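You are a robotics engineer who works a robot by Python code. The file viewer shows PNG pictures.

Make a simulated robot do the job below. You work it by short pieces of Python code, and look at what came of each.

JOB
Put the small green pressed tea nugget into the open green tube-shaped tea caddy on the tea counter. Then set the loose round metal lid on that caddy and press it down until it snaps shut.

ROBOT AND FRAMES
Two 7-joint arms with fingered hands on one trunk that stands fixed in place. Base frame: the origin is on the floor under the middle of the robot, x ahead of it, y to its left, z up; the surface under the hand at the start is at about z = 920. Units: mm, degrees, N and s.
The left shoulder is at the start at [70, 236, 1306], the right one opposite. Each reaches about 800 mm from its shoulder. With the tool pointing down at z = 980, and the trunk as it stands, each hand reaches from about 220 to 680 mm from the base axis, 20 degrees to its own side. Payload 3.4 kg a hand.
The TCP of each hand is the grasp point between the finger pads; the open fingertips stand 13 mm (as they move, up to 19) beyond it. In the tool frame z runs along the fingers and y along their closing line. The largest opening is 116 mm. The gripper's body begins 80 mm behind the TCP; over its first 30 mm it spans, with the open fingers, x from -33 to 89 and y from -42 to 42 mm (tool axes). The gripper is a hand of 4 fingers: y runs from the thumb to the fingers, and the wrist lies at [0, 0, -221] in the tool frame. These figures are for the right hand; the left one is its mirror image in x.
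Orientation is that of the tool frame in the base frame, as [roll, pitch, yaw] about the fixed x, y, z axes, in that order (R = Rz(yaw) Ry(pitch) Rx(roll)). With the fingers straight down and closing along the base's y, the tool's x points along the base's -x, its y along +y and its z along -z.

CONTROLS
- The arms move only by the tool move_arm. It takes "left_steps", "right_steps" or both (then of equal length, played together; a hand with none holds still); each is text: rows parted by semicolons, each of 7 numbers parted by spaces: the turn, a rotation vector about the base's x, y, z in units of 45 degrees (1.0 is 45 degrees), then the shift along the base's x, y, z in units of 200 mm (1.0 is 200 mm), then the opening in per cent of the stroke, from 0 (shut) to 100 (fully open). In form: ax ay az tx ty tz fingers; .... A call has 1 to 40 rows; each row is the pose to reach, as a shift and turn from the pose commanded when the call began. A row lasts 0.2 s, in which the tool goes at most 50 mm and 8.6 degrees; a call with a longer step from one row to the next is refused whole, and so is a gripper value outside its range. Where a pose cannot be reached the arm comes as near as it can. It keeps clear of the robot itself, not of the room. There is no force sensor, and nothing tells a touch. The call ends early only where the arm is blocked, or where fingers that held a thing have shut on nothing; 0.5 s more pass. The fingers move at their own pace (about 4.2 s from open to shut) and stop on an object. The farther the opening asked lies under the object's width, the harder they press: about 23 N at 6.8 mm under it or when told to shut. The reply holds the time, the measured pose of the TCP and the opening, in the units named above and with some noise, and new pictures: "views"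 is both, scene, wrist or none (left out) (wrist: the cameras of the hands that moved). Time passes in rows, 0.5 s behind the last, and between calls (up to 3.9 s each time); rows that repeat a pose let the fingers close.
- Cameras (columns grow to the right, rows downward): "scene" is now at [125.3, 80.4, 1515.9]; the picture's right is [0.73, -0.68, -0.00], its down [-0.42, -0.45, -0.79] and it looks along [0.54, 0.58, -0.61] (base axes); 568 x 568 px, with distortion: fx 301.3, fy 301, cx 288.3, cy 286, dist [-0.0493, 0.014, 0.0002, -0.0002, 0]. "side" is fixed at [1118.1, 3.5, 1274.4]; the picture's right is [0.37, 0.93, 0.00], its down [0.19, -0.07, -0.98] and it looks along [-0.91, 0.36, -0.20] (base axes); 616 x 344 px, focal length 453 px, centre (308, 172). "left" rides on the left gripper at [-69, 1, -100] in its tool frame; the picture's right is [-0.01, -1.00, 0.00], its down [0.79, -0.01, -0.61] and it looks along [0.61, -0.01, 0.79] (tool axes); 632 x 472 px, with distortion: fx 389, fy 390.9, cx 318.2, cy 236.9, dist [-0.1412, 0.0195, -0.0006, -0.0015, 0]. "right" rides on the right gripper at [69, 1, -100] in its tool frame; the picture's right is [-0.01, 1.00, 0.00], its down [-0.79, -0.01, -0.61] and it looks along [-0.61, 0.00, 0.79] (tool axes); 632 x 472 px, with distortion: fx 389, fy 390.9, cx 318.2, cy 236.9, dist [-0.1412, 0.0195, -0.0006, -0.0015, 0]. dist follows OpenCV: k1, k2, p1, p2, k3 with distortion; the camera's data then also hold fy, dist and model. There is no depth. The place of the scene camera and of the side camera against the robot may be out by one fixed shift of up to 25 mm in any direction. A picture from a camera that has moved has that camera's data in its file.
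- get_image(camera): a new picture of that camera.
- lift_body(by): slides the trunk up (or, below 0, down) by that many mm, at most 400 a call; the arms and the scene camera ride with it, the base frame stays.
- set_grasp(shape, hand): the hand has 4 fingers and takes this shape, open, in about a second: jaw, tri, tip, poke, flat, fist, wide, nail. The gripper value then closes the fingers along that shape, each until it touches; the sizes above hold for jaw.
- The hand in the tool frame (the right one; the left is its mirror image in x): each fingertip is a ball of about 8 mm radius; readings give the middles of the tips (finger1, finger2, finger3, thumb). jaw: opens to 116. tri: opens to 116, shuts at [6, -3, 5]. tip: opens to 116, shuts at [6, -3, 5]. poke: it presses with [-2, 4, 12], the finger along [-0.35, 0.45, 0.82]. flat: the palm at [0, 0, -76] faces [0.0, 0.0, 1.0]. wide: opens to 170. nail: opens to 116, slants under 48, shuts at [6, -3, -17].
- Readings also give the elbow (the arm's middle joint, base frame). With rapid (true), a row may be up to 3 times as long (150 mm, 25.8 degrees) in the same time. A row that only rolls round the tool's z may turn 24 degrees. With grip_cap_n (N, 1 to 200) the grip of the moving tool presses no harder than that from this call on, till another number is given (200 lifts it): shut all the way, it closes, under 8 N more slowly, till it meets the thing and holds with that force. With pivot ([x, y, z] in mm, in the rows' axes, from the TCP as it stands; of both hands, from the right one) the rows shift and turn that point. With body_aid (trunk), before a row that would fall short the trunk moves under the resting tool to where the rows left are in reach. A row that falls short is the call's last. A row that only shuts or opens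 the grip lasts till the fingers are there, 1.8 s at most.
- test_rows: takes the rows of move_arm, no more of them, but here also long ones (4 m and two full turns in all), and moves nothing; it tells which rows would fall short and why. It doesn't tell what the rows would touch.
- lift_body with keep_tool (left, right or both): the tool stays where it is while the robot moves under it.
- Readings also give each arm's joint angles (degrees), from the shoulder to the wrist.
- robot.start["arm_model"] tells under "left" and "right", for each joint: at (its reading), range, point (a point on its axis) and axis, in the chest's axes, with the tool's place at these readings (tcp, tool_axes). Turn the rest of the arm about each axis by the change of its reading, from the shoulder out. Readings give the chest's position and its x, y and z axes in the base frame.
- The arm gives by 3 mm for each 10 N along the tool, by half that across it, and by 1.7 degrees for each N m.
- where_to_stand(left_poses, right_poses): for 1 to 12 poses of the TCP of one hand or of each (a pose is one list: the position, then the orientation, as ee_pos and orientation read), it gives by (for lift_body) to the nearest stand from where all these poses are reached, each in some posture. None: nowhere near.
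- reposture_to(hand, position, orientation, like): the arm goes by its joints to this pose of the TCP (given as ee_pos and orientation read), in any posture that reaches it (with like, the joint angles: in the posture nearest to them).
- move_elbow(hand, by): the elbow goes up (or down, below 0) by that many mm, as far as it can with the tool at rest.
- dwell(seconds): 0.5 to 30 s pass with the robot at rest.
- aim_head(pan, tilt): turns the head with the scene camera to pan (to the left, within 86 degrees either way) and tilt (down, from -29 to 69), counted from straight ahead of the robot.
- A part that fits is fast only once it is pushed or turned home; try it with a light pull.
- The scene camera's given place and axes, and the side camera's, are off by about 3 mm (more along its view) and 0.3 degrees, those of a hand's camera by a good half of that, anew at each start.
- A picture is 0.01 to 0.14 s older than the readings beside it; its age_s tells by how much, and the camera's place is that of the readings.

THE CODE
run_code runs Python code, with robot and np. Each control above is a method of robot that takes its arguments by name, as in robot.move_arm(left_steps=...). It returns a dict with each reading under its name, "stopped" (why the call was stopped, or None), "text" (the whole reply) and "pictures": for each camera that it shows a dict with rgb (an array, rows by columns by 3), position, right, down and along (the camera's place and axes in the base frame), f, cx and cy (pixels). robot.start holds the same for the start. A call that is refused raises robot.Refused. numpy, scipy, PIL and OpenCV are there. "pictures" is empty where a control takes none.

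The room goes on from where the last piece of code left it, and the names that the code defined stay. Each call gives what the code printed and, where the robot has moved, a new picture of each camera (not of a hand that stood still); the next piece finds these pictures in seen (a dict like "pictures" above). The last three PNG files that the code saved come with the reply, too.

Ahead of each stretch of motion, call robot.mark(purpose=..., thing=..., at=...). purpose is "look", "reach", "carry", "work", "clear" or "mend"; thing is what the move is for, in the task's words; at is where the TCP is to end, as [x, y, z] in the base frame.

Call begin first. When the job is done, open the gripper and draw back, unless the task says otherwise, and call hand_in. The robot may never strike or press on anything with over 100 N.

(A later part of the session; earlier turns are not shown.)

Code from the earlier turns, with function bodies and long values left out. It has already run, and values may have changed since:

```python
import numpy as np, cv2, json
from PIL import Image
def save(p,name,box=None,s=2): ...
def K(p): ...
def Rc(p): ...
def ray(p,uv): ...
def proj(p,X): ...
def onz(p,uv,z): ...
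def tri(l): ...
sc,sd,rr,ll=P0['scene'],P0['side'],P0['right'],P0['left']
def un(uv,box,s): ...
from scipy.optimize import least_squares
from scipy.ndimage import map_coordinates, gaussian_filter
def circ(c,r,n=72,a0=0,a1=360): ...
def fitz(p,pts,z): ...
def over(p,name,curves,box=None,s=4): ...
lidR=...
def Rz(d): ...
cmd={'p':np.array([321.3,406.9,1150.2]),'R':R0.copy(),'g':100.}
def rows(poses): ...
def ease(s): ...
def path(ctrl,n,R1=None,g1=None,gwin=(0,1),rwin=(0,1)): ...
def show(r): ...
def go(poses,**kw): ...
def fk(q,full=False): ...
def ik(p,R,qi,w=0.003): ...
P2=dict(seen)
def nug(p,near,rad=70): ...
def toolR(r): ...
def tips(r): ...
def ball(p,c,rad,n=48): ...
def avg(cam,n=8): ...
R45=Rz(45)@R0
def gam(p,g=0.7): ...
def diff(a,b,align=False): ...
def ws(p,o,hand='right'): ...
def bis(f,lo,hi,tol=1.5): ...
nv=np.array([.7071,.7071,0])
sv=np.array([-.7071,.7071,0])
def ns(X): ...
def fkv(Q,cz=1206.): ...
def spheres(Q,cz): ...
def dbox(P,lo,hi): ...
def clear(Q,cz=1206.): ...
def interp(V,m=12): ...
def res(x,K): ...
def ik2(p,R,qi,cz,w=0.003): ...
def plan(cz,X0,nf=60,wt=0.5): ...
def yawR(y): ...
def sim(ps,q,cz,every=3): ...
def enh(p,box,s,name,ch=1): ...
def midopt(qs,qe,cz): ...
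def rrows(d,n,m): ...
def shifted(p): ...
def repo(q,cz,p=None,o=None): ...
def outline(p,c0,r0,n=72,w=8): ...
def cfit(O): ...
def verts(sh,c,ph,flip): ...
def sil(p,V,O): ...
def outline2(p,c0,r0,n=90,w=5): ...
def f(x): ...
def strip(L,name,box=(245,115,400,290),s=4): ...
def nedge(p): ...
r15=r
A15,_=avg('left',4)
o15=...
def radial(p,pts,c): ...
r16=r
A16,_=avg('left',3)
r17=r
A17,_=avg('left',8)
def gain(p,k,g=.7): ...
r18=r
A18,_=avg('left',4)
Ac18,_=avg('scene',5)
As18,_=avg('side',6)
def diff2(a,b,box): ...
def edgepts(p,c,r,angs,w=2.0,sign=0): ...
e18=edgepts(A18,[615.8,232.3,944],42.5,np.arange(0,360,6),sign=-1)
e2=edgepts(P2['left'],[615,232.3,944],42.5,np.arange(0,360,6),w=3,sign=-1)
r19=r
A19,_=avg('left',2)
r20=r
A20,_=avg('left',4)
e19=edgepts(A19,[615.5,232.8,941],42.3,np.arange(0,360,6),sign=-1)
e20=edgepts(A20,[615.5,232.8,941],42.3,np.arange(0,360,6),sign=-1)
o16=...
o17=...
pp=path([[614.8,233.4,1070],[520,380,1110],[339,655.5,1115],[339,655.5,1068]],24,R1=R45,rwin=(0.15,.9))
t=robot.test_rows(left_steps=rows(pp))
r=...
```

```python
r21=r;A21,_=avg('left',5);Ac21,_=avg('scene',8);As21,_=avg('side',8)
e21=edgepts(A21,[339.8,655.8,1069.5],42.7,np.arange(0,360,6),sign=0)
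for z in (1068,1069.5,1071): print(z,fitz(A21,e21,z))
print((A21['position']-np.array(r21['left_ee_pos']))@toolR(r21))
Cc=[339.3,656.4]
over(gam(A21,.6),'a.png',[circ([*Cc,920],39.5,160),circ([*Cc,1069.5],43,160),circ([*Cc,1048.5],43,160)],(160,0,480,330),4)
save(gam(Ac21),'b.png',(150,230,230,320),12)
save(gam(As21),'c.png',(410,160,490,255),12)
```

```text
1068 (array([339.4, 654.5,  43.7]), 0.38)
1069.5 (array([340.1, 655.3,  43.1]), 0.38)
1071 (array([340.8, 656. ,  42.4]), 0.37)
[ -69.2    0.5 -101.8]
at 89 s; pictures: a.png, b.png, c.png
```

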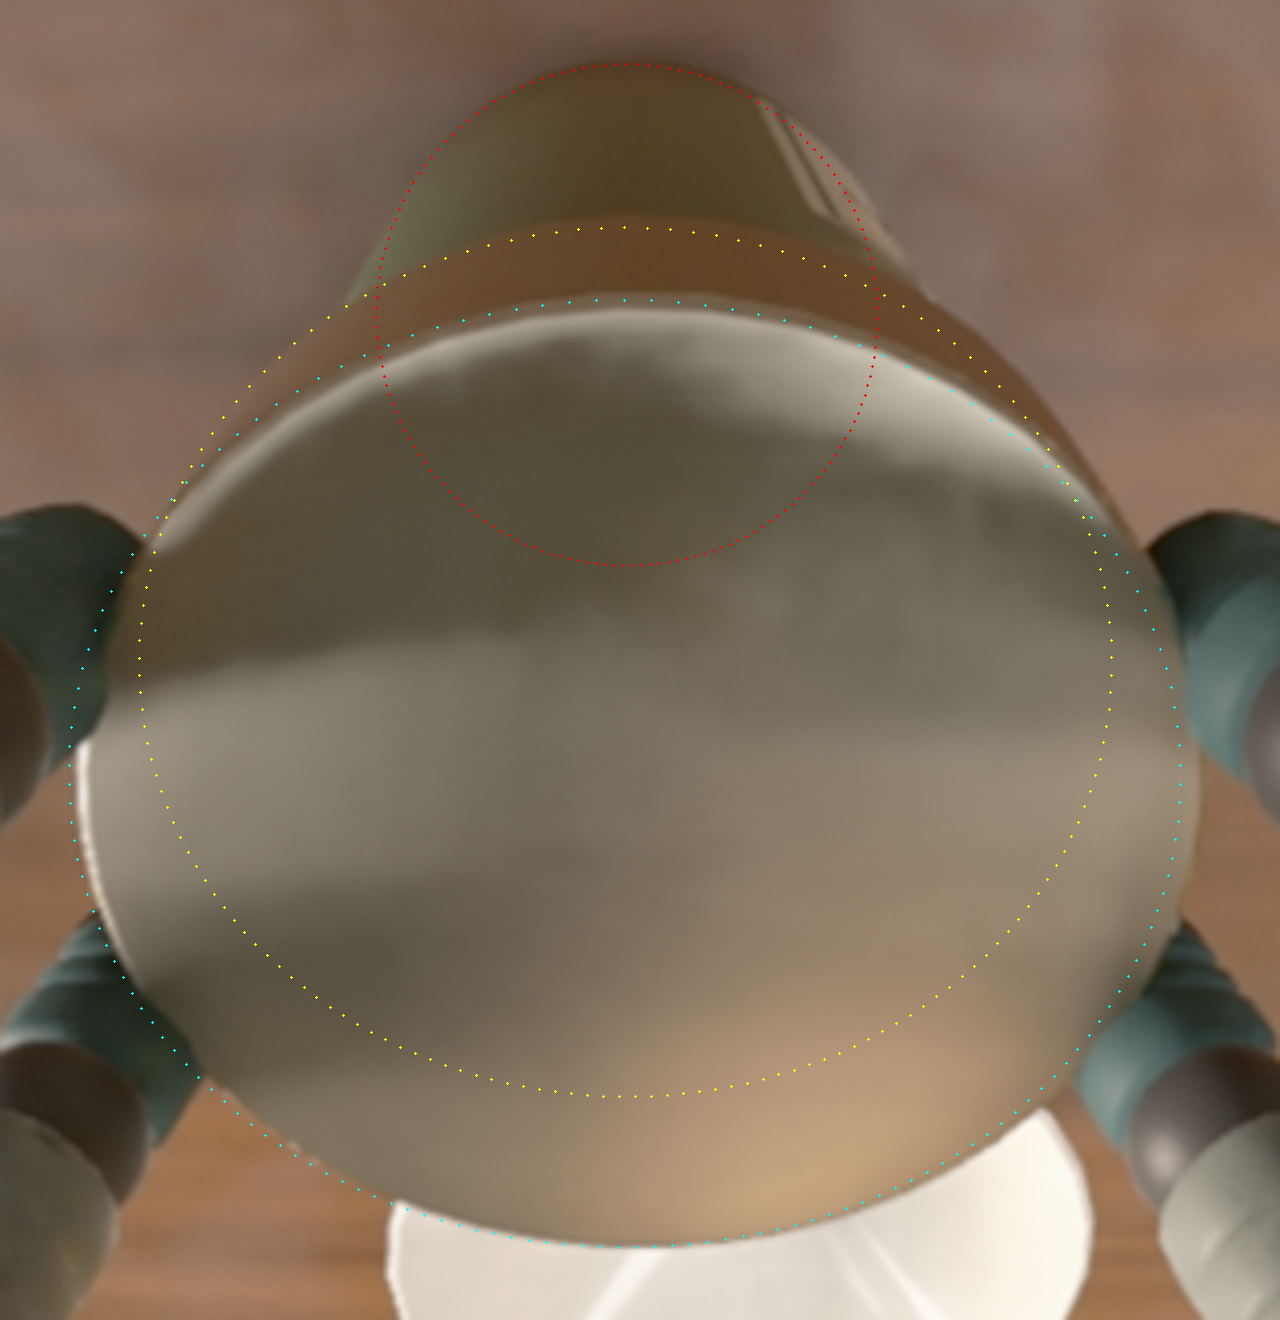

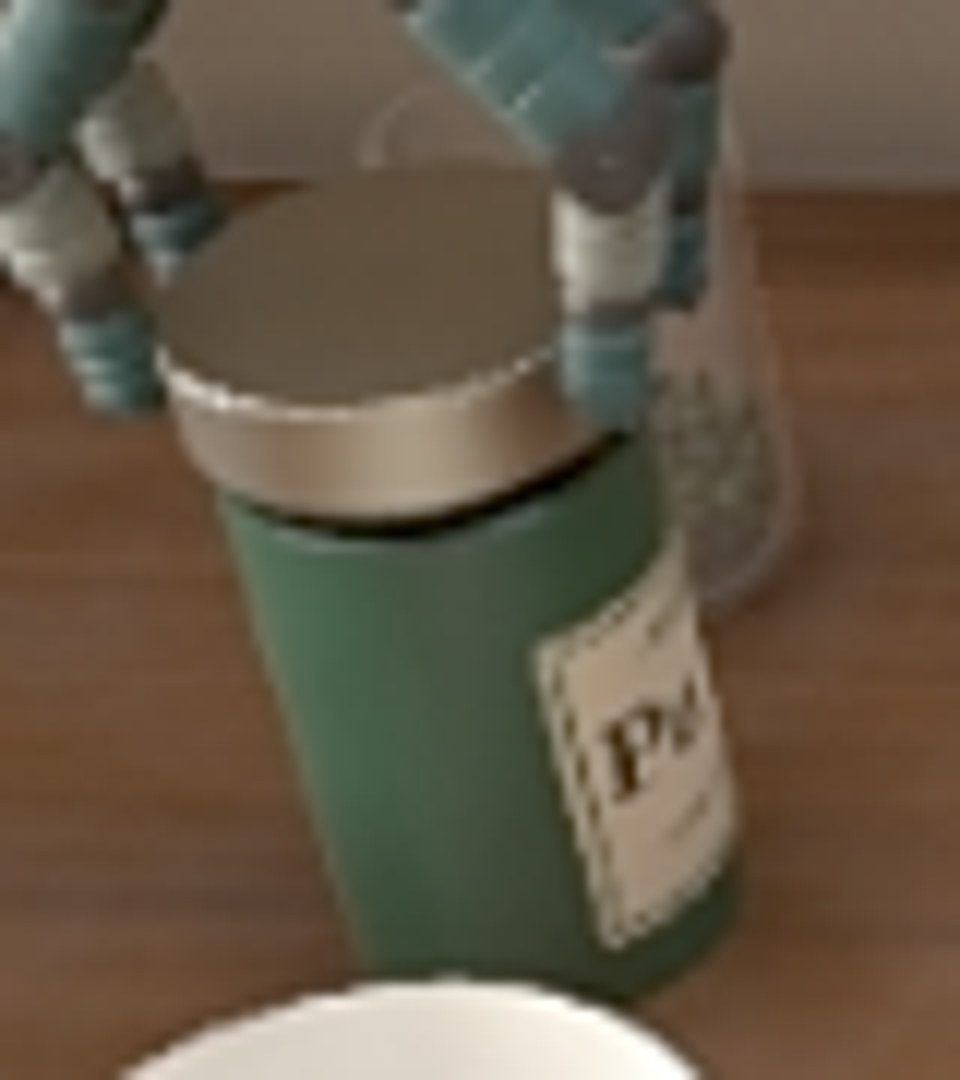

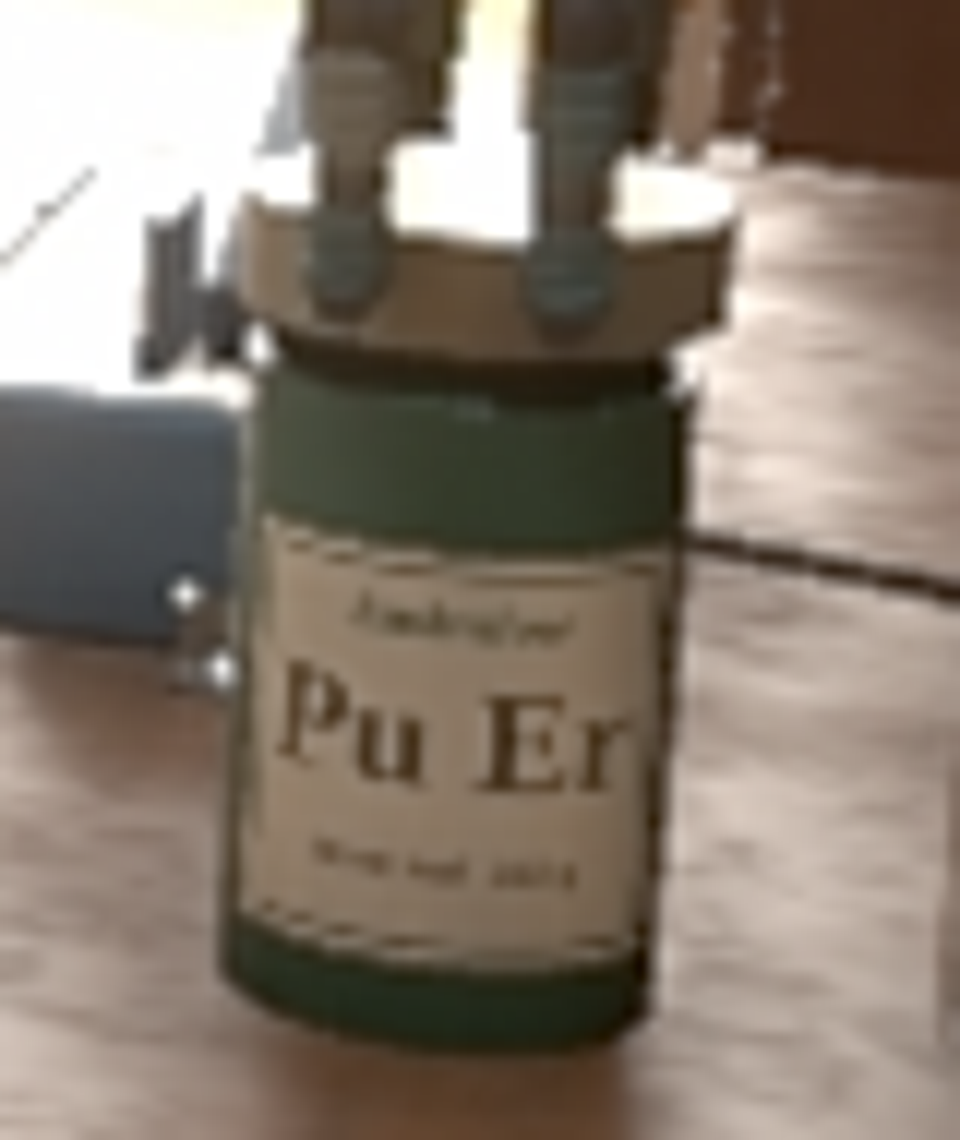

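```python
def ortho(p,z,c=(339.3,656.4),half=50,k=10):
    u=np.arange(-half,half,1/k);U,V=np.meshgrid(u,u[:int(half*k*1.1)])
    X=np.array([*c,z])+U[...,None]*(-sv)+V[...,None]*(-nv)
    uv=proj(p,X.reshape(-1,3)).reshape(*U.shape,2).astype(np.float32)
    im=cv2.remap(gam(p,.6)['rgb'].astype(np.float32),uv[...,0],uv[...,1],cv2.INTER_CUBIC)
    return np.clip((im-40)*1.8,0,255)
L=[ortho(p,933) for p in (A15,A16,A21)]
g=[x.mean(2).astype(np.float32) for x in L]
for i in (0,1):
    T=g[i][130:300,640:850];m=cv2.matchTemplate(g[2],T,cv2.TM_CCOEFF_NORMED);_,v,_,loc=cv2.minMaxLoc(m);print(i,v,(loc[0]-640)/10,(loc[1]-130)/10)
    T=g[i][150:420,60:300];m=cv2.matchTemplate(g[2],T,cv2.TM_CCOEFF_NORMED);_,v,_,loc=cv2.minMaxLoc(m);print('  left side',v,(loc[0]-60)/10,(loc[1]-150)/10)
im=np.vstack([x[:450] for x in L]).astype(np.uint8);im[::3,::100]=255;im[::50,::3]=255;Image.fromarray(im).save('a.png')
```

```text
0 0.9704737067222595 3.1 0.3
  left side 0.9825888872146606 1.4 -1.5
1 0.9877361059188843 1.5 -1.8
  left side 0.981702983379364 1.9 -1.7
at 89 s; pictures: a.png
```

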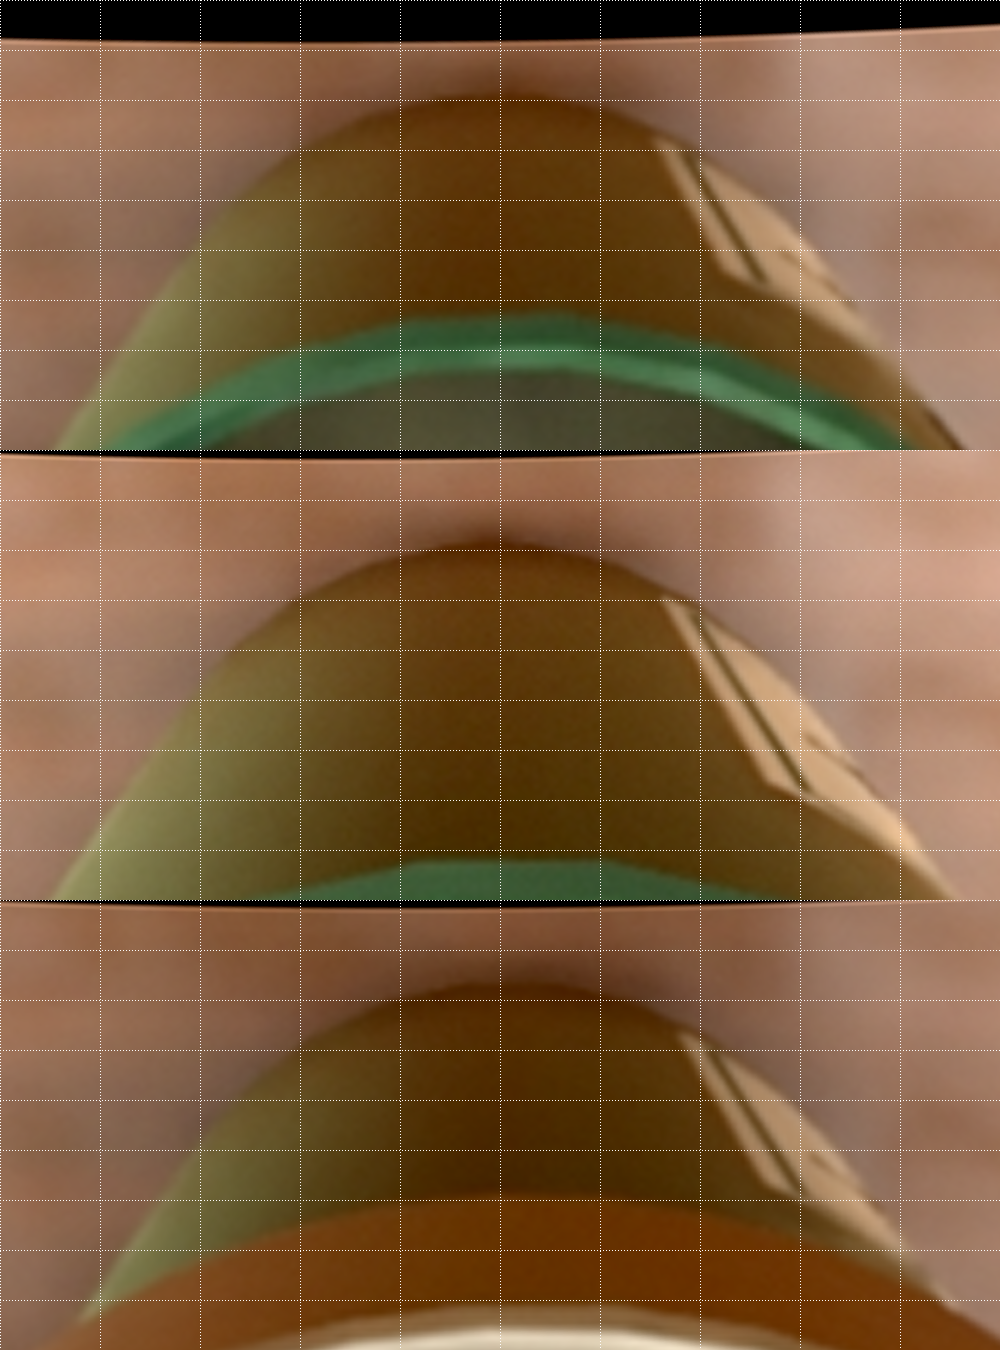

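```python
robot.mark(purpose="carry",thing="loose round metal lid",at=[339.3,655.6,1047])
r=go(path([[339.3,655.6,1062],[339.3,655.6,1047]],8))
def look(tag=''):
    robot.get_image(camera='left')
    a,_=avg('left',3);c,_=avg('scene',6);s,_=avg('side',6)
    save(gam(c),'b.png',(150,230,230,320),10);save(gam(s),'c.png',(410,160,490,255),10);return a,c,s
A22,Ac22,As22=look();r22=r
```

```text
stopped None t 90.5
  left_ee_pos [337.4, 654.0, 1054.6]
  left_orientation [179.5, -0.6, -135.2]
  left_opening 71.4
  left_fingertips [[-19.7, 43.8, 4.5], [18.7, 43.8, 5.4], [19.3, -43.1, 5.4], [-18.8, -43.9, 4.4]]
  left_joint angles [72.1, 94.7, -61.0, 71.2, 87.6, -101.7, 111.4]
  left_elbow [77.9, 508.5, 1219.2]
  chest position [0.9, -0.3, 1205.2]
  cmd [ 339.3  655.6 1047. ] err [-1.9 -1.6  7.6]
at 91 s; pictures: scene, left, side, b.png, c.png
```

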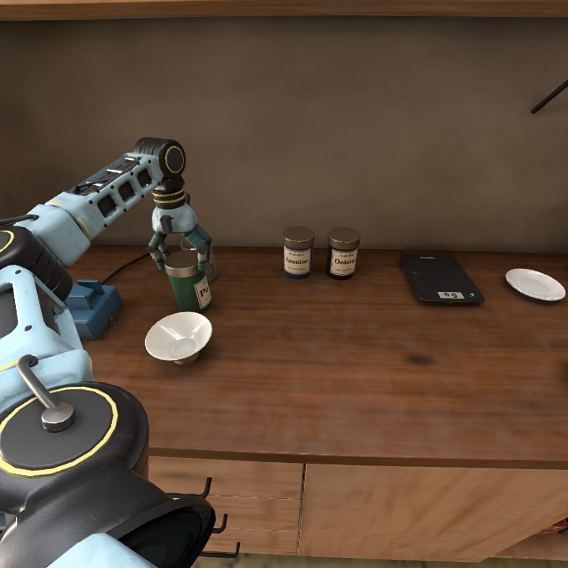

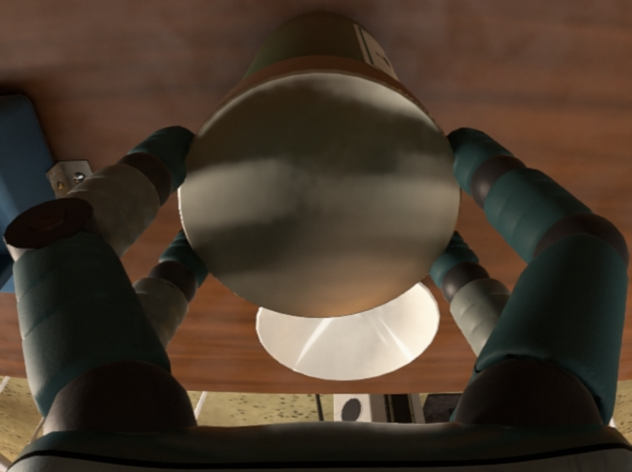

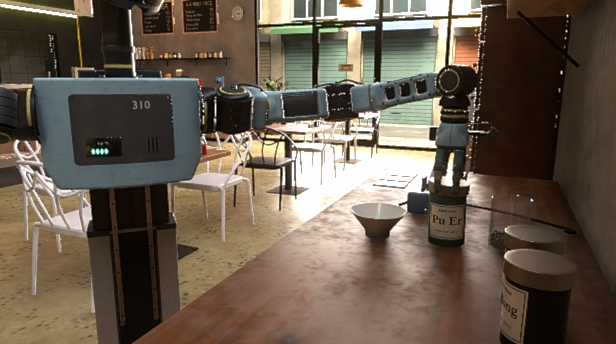

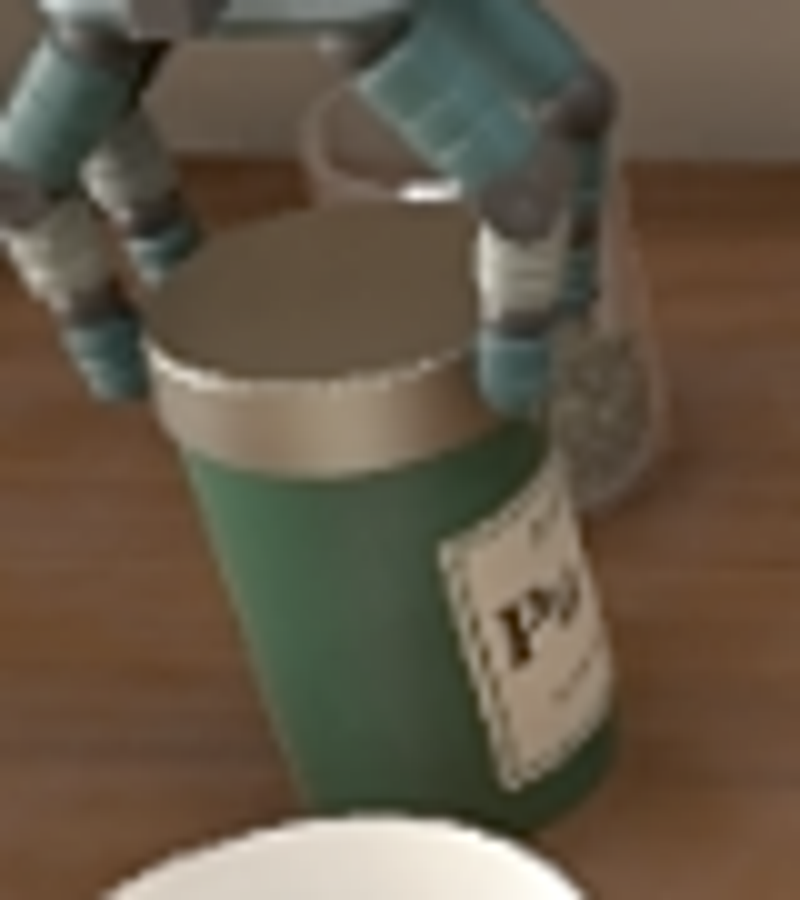

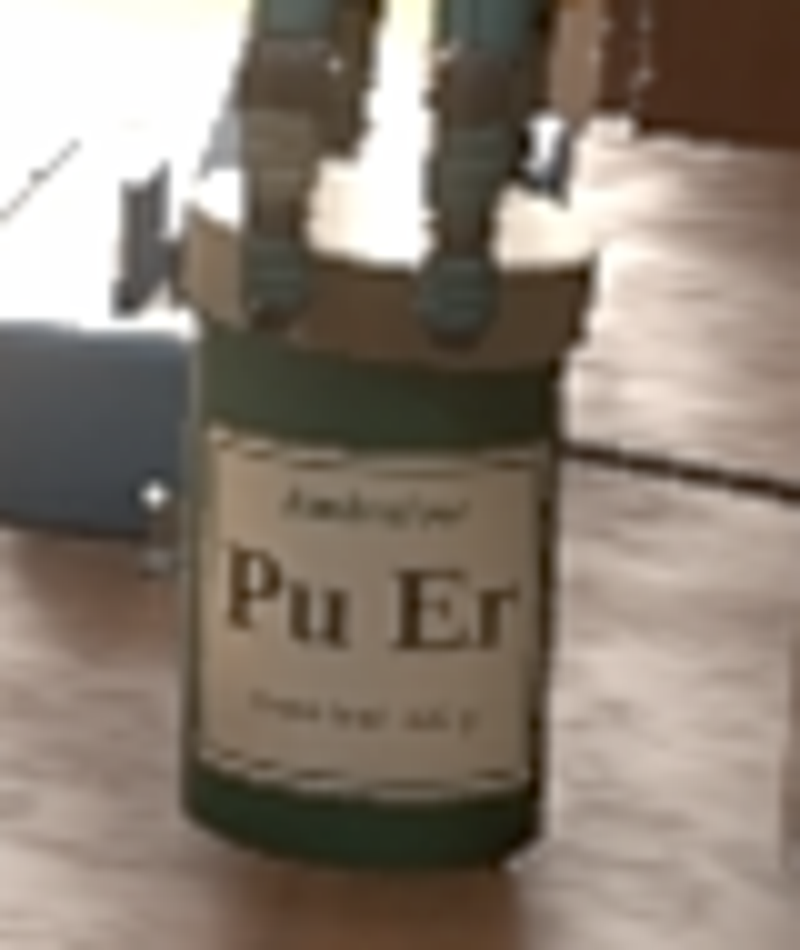

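```python
def tcirc(c,tn,ts,r,angs):
    N=np.array([0,0,1.])+nv*np.tan(np.radians(tn))+sv*np.tan(np.radians(ts));N/=np.linalg.norm(N)
    a=nv-N*(N@nv);a/=np.linalg.norm(a);b=np.cross(N,a);t=np.radians(angs)
    return np.array(c)+np.asarray(r)[...,None]*(np.cos(t)[...,None]*a+np.sin(t)[...,None]*b),N
def lidfit(p,x0,R=43.0,w=3,free=True):
    im=cv2.GaussianBlur(np.asarray(p['rgb'],np.float32),(0,0),0.7);x=np.array(x0,float)
    for it in range(4):
        E=[]
        for a in np.arange(0,360,4):
            if min(abs(a-62),abs(a-298))<14: continue
            t=np.linspace(R-w,R+w,61);uv=proj(p,tcirc(x[:3],x[3],x[4],t,np.full(61,a))[0])
            v=np.array([map_coordinates(im[...,k],[uv[:,1],uv[:,0]],order=1) for k in range(3)]);v=np.log(v+8)
            d=gaussian_filter(np.gradient(v,axis=1),(0,2));m=np.sqrt((d**2).sum(0)+25*np.maximum(0,d[0]-d[2])**2);i=m.argmax()
            if 2<i<58:E.append(uv[i])
        Rs=[ray(p,u) for u in E];o=Rs[0][0];V=np.array([v for _,v in Rs])
        def f(x):
            N=tcirc(x[:3],x[3],x[4],1.,np.array(0.))[1];X=o+V*(((x[:3]-o)@N)/(V@N))[:,None];return np.linalg.norm(X-x[:3],axis=1)-R
        s=least_squares(f,x,loss='soft_l1',f_scale=.15);x=s.x;w=max(1.2,w*.7)
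    return x,round(float(np.std(s.fun)),2)
print('on table',lidfit(A20,[615,233,941,0,0]))
print('hover',lidfit(A21,[340,655.3,1069.5,0,0]))
x22,e=lidfit(A22,[339.5,655,1058,5,0]);print('now',x22,e)
c_,N_=tcirc(x22[:3],x22[3],x22[4],np.full(120,43.),np.arange(120)*3.)
over(gam(A22,.6),'a.png',[c_,c_-N_*21,circ([*Cc,920],39.5,160)],(160,0,480,330),4)
strip([As21,As22],'b.png',box=(415,160,485,255),s=10)
strip([Ac21,Ac22],'c.png',box=(150,235,225,320),s=10)
```

```text
on table (array([615.4, 232.8, 941.8,  -0.5,  -0.4]), 0.35)
hover (array([ 340.5,  656. , 1070.9,   -1.4,    0.5]), 0.37)
now [ 337.7  654.9 1057.6    2.9   -0.8] 0.33
at 91 s; pictures: a.png, b.png, c.png
```

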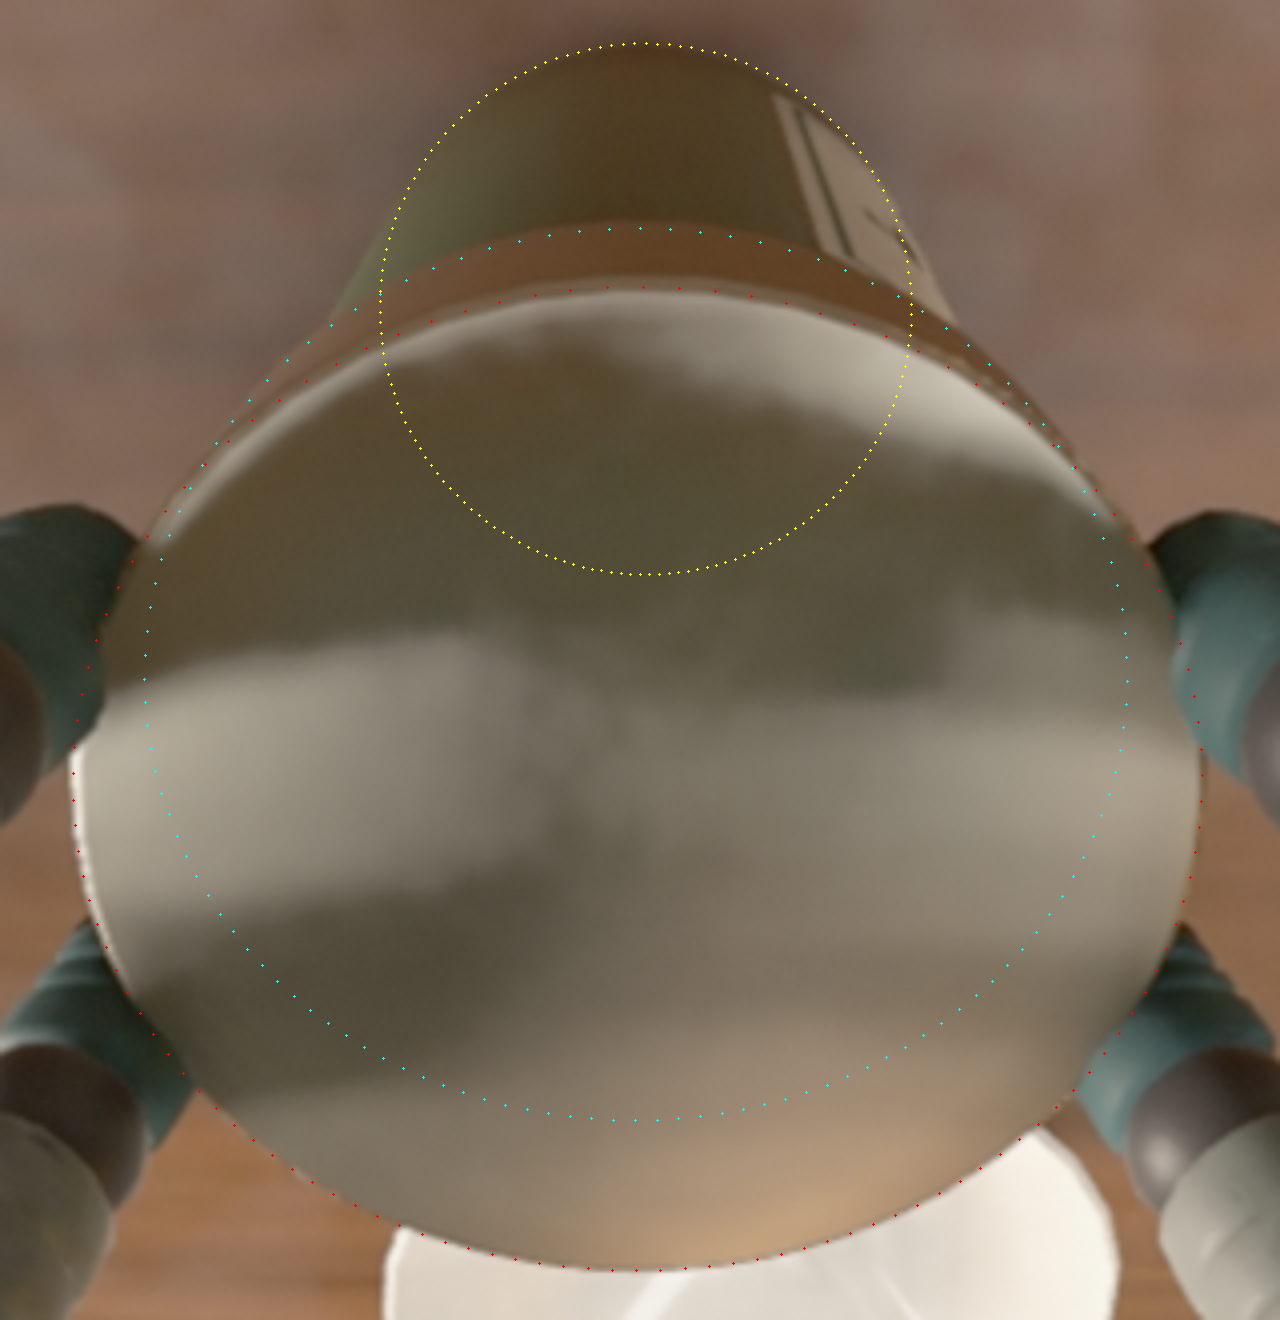

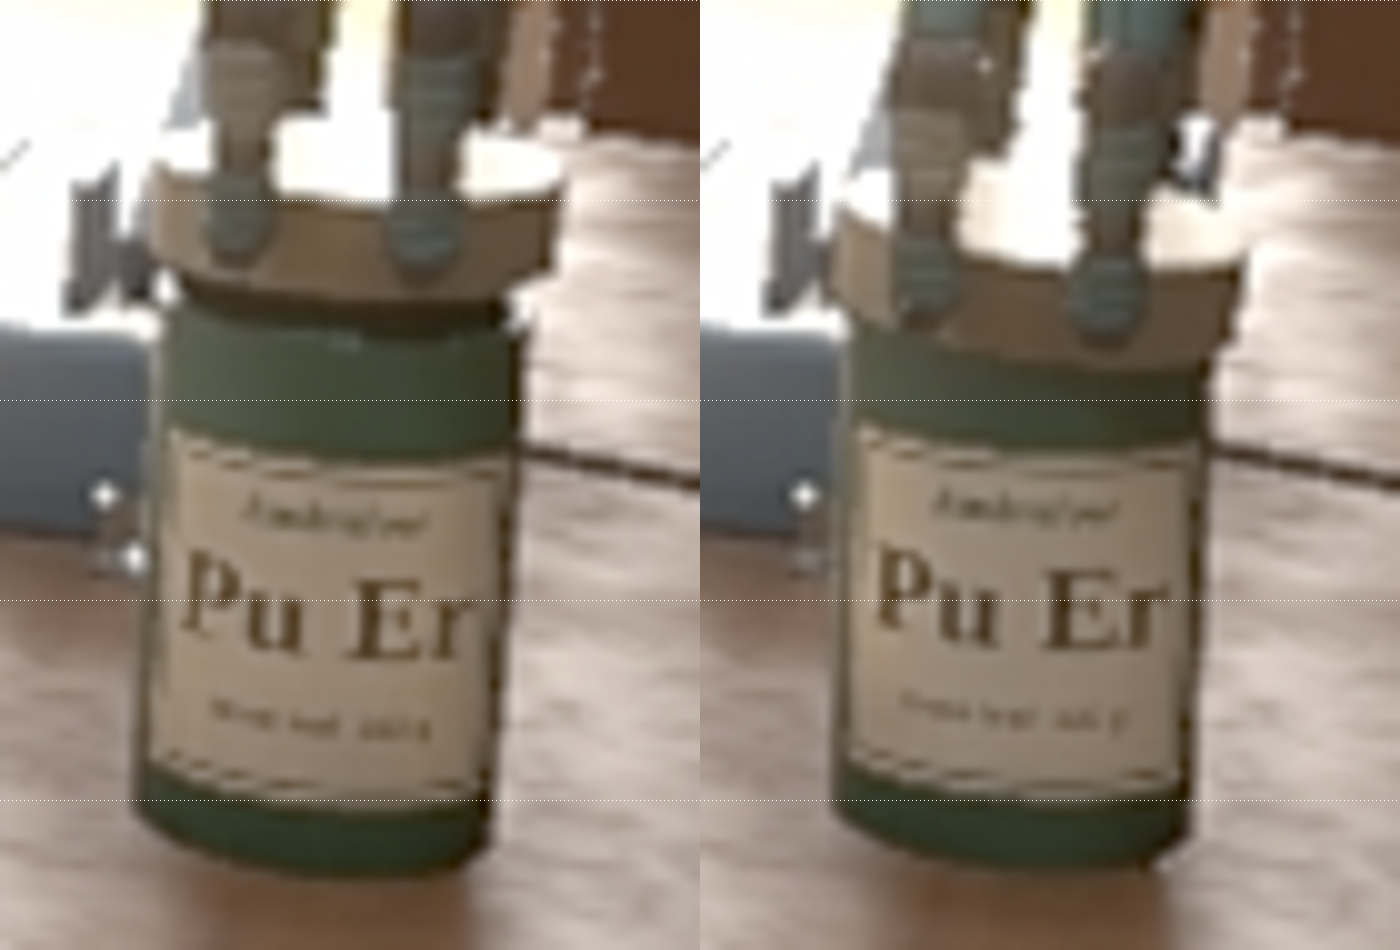

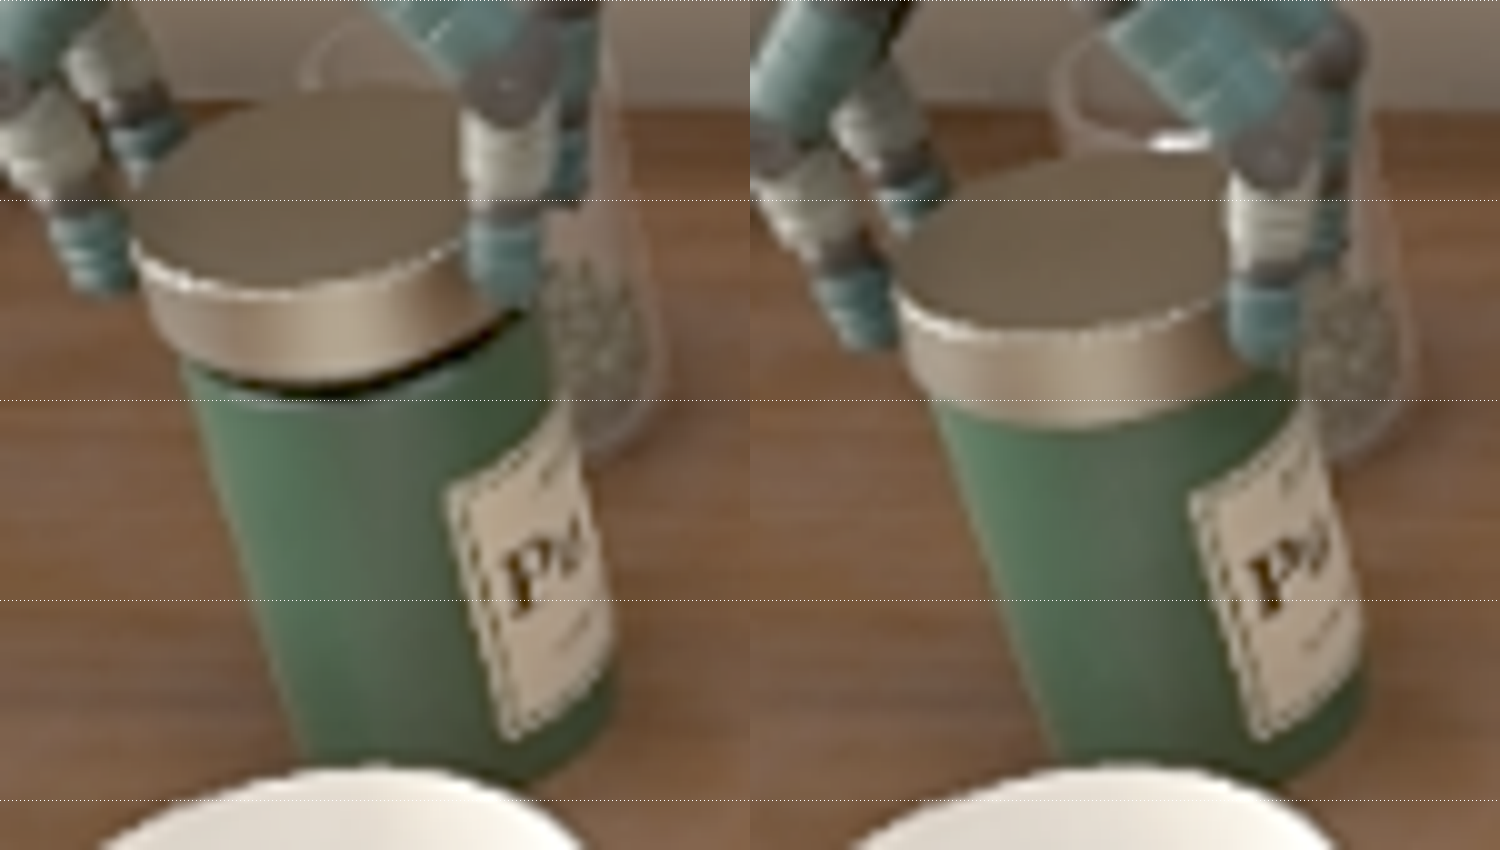

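```python
robot.mark(purpose="mend",thing="loose round metal lid",at=[338.2,654.6,1060])
r=go(path([[339.3,655.6,1056],[338.2,654.6,1060]],5))
A23,Ac23,As23=look();r23=r
x23,e=lidfit(A23,[339.5,655,1063,2,0]);print('now',x23,e,(A23['position']-np.array(r['left_ee_pos']))@toolR(r))
strip([As21,As23],'b.png',box=(415,160,485,255),s=10)
strip([Ac21,Ac23],'c.png',box=(150,235,225,320),s=10)
strip([A21,A23],'a.png',box=(160,0,480,330),s=2)
```

```text
stopped None t 91.9
  left_ee_pos [337.8, 654.6, 1059.5]
  left_orientation [-179.9, -0.1, -135.1]
  left_opening 71.3
  left_fingertips [[-19.7, 43.8, 4.5], [19.0, 43.2, 5.2], [19.3, -43.1, 5.4], [-18.8, -43.9, 4.4]]
  left_joint angles [72.5, 95.3, -60.2, 71.9, 87.8, -102.1, 111.7]
  left_elbow [71.7, 509.5, 1220.1]
  chest position [3.0, -0.4, 1205.2]
  cmd [ 338.2  654.6 1060. ] err [-0.4  0.  -0.5]
now [ 339.2  656.  1063.4   -0.6    0.2] 0.35 [ -69.6    0.7 -102.1]
at 92 s; pictures: scene, left, side, b.png, c.png, a.png
```

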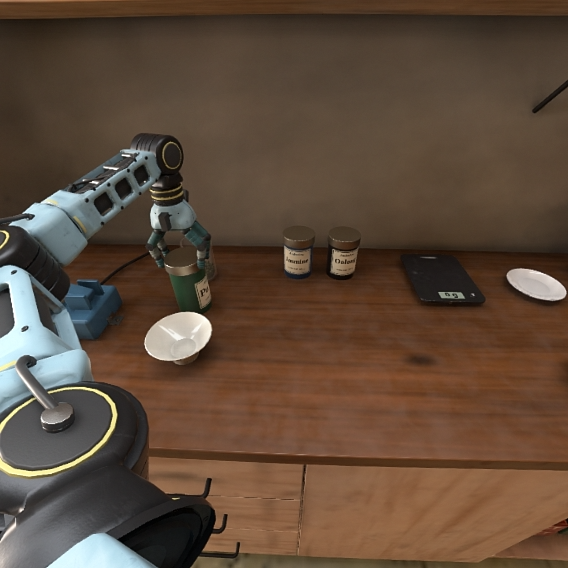

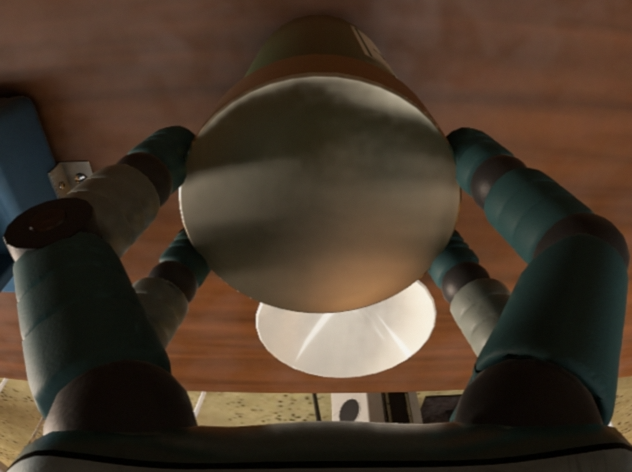

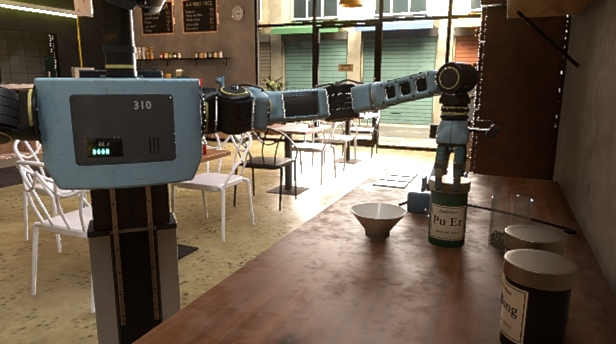

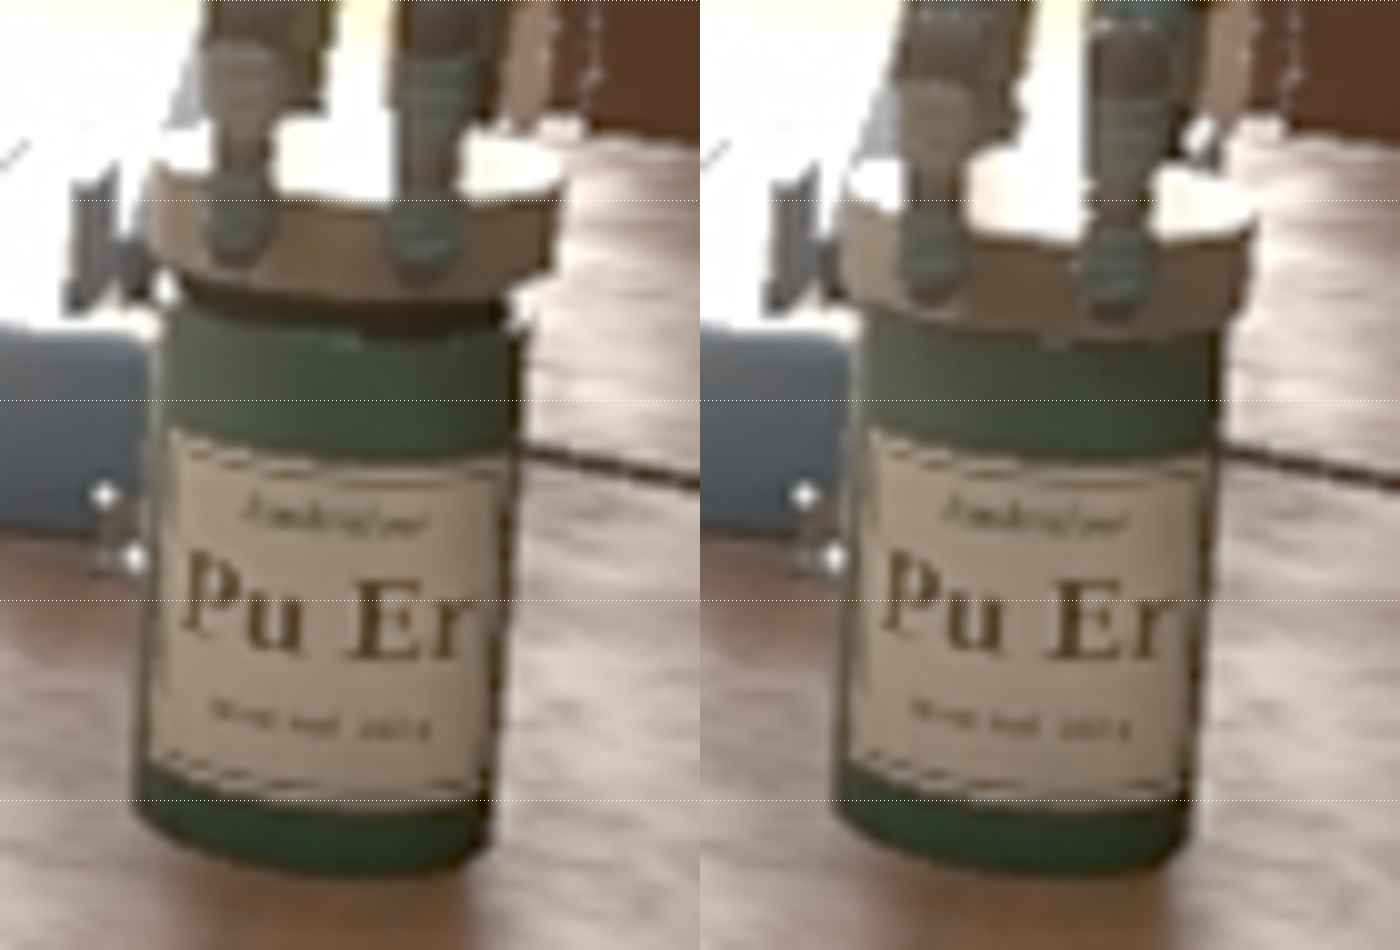

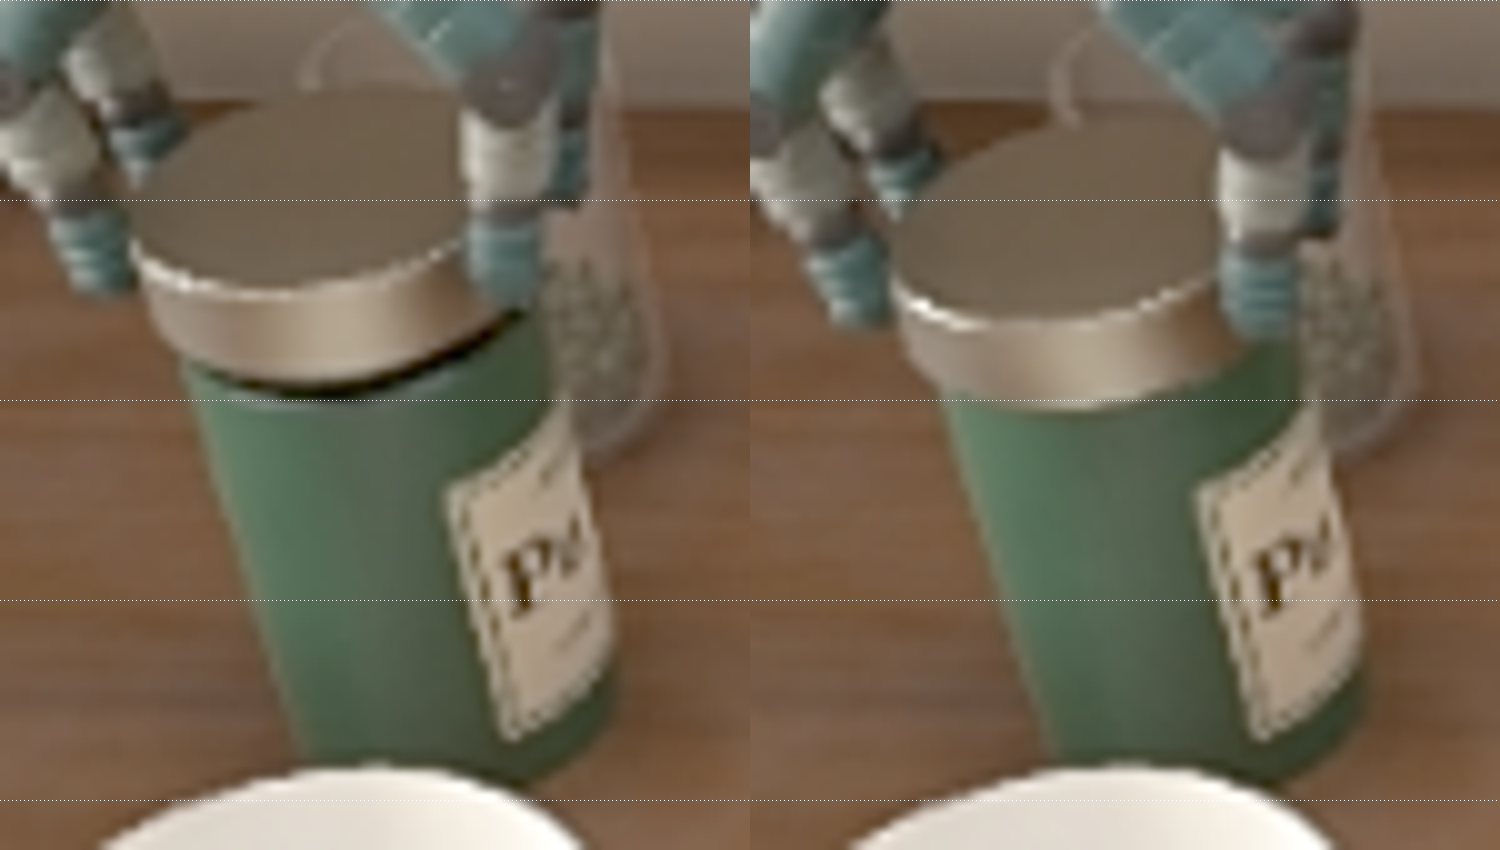

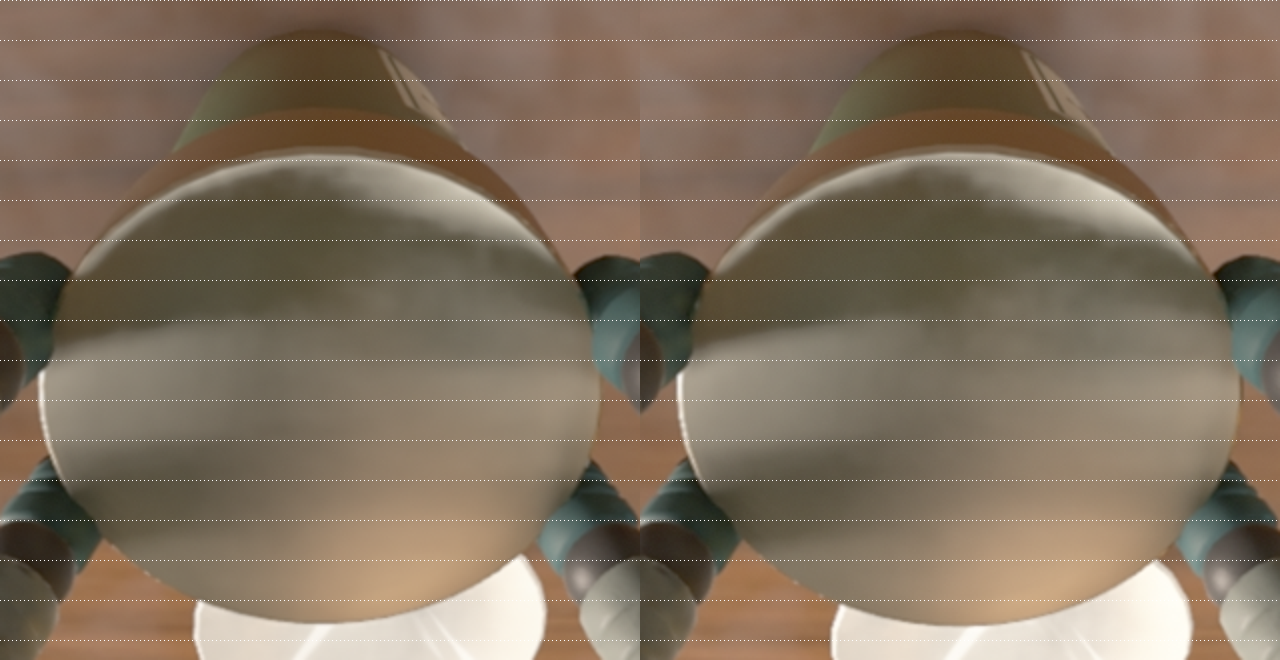

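```python
def profile(p,cref,z0,z1,half=52):
    o=np.array(p['position']);d=np.r_[cref[:2]-o[:2],0];d/=np.linalg.norm(d);lat=np.array([d[1],-d[0],0])
    u=np.arange(-half,half+.01,.25);zz=np.linspace(z0,z1,24)
    X=np.array([cref[0],cref[1],0])+u[None,:,None]*lat+zz[:,None,None]*np.array([0,0,1.])
    uv=proj(p,X.reshape(-1,3));im=np.asarray(p['rgb'],float)
    v=np.stack([map_coordinates(im[...,k],[uv[:,1],uv[:,0]],order=3).reshape(len(zz),-1).mean(0) for k in range(3)],-1)
    return u,v,lat
def edges2(u,v,R):
    g=np.sqrt((gaussian_filter(np.gradient(v,axis=0),(2,0))**2).sum(1));out=[]
    for sgn in (-1,1):
        m=np.abs(u-sgn*R)<4;out.append(u[m][g[m].argmax()])
    return out[0],out[1],'mid %.2f'%np.mean(out),'r %.2f'%((out[1]-out[0])/2)
def rect(p,cref,z0=1000,z1=1080,half=56,k=6):
    o=np.array(p['position']);d=np.r_[cref[:2]-o[:2],0];d/=np.linalg.norm(d);lat=np.array([d[1],-d[0],0])
    u=np.arange(-half,half,1/k);zz=np.arange(z1,z0,-1/k)
    X=np.array([cref[0],cref[1],0])+u[None,:,None]*lat+zz[:,None,None]*np.array([0,0,1.])
    uv=proj(p,X.reshape(-1,3)).reshape(len(zz),-1,2).astype(np.float32)
    im=np.clip(cv2.remap(gam(p)['rgb'].astype(np.float32),uv[...,0],uv[...,1],cv2.INTER_CUBIC),0,255).astype(np.uint8)
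    for x in (-43,-39.5,39.5,43): im[::6,int(round((x+half)*k))]=(255,0,0)
    for z in (1020,1040,1060): im[int((z1-z)*k),::6]=(0,255,255)
    return im
def shft(p,s):
    q=dict(p);q['position']=np.array(p['position'])+s;return q
cr=np.array([339.,656]);SS=np.array([5,8,4.]);SC=np.array([5,7,4.])
for nm,L,s_ in (('side',(As21,As23),SS),('scene',(Ac21,Ac23),SC)):
    for p,zl in zip(L,(1059,1051)):
        p=shft(p,s_)
        for lab,z0,z1,R in (('lid',zl-7,zl+7,43),('cad hi',1012,1028,39.5),('cad mid',990,1008,39.5),('cad lo',940,975,39.5)):
            u,v,lat=profile(p,cr,z0,z1);print(nm,lab,edges2(u,v,R))
    print(lat.round(2).tolist())
Image.fromarray(np.vstack([np.hstack([rect(shft(p,SS),cr) for p in (As21,As23)]),np.hstack([rect(shft(p,SC),cr) for p in (Ac21,Ac23)])])).save('a.png')
L=[ortho(p,933) for p in (A16,A21,A23)];g=[x.mean(2).astype(np.float32) for x in L]
for i in (1,2):
    for b in ((120,200,640,760),(150,380,100,300)):
        T=g[0][b[0]:b[1],b[2]:b[3]];m=cv2.matchTemplate(g[i],T,cv2.TM_CCOEFF_NORMED);_,v,_,loc=cv2.minMaxLoc(m);print(i,round(v,3),(loc[0]-b[2])/10,(loc[1]-b[0])/10)
print(A21['position'],A23['position'])
```

```text
side lid (np.float64(-46.0), np.float64(43.0), 'mid -1.50', 'r 44.50')
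side cad hi (np.float64(-38.0), np.float64(38.75), 'mid 0.38', 'r 38.38')
side cad mid (np.float64(-35.75), np.float64(39.0), 'mid 1.62', 'r 37.38')
side cad lo (np.float64(-36.25), np.float64(38.75), 'mid 1.25', 'r 37.50')
side lid (np.float64(-46.75), np.float64(42.0), 'mid -2.38', 'r 44.38')
side cad hi (np.float64(-38.0), np.float64(38.75), 'mid 0.38', 'r 38.38')
side cad mid (np.float64(-41.75), np.float64(38.75), 'mid -1.50', 'r 40.25')
side cad lo (np.float64(-36.25), np.float64(38.5), 'mid 1.12', 'r 37.38')
[0.63, 0.77, 0.0]
scene lid (np.float64(-43.0), np.float64(46.75), 'mid 1.88', 'r 44.88')
scene cad hi (np.float64(-40.0), np.float64(39.75), 'mid -0.12', 'r 39.88')
scene cad mid (np.float64(-40.5), np.float64(41.25), 'mid 0.38', 'r 40.88')
scene cad lo (np.float64(-40.5), np.float64(40.75), 'mid 0.12', 'r 40.62')
scene lid (np.float64(-43.5), np.float64(46.75), 'mid 1.62', 'r 45.12')
scene cad hi (np.float64(-40.25), np.float64(40.0), 'mid -0.12', 'r 40.12')
scene cad mid (np.float64(-40.5), np.float64(40.75), 'mid 0.12', 'r 40.62')
scene cad lo (np.float64(-40.5), np.float64(40.75), 'mid 0.12', 'r 40.62')
[0.94, -0.35, 0.0]
1 0.975 1.6 -1.7
1 0.982 2.4 -2.1
2 0.968 0.5 -1.4
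2 0.98 1.1 -1.6
[ 387.6  704.7 1169.3] [ 386.6  704.5 1161.5]
at 92 s; pictures: a.png
```

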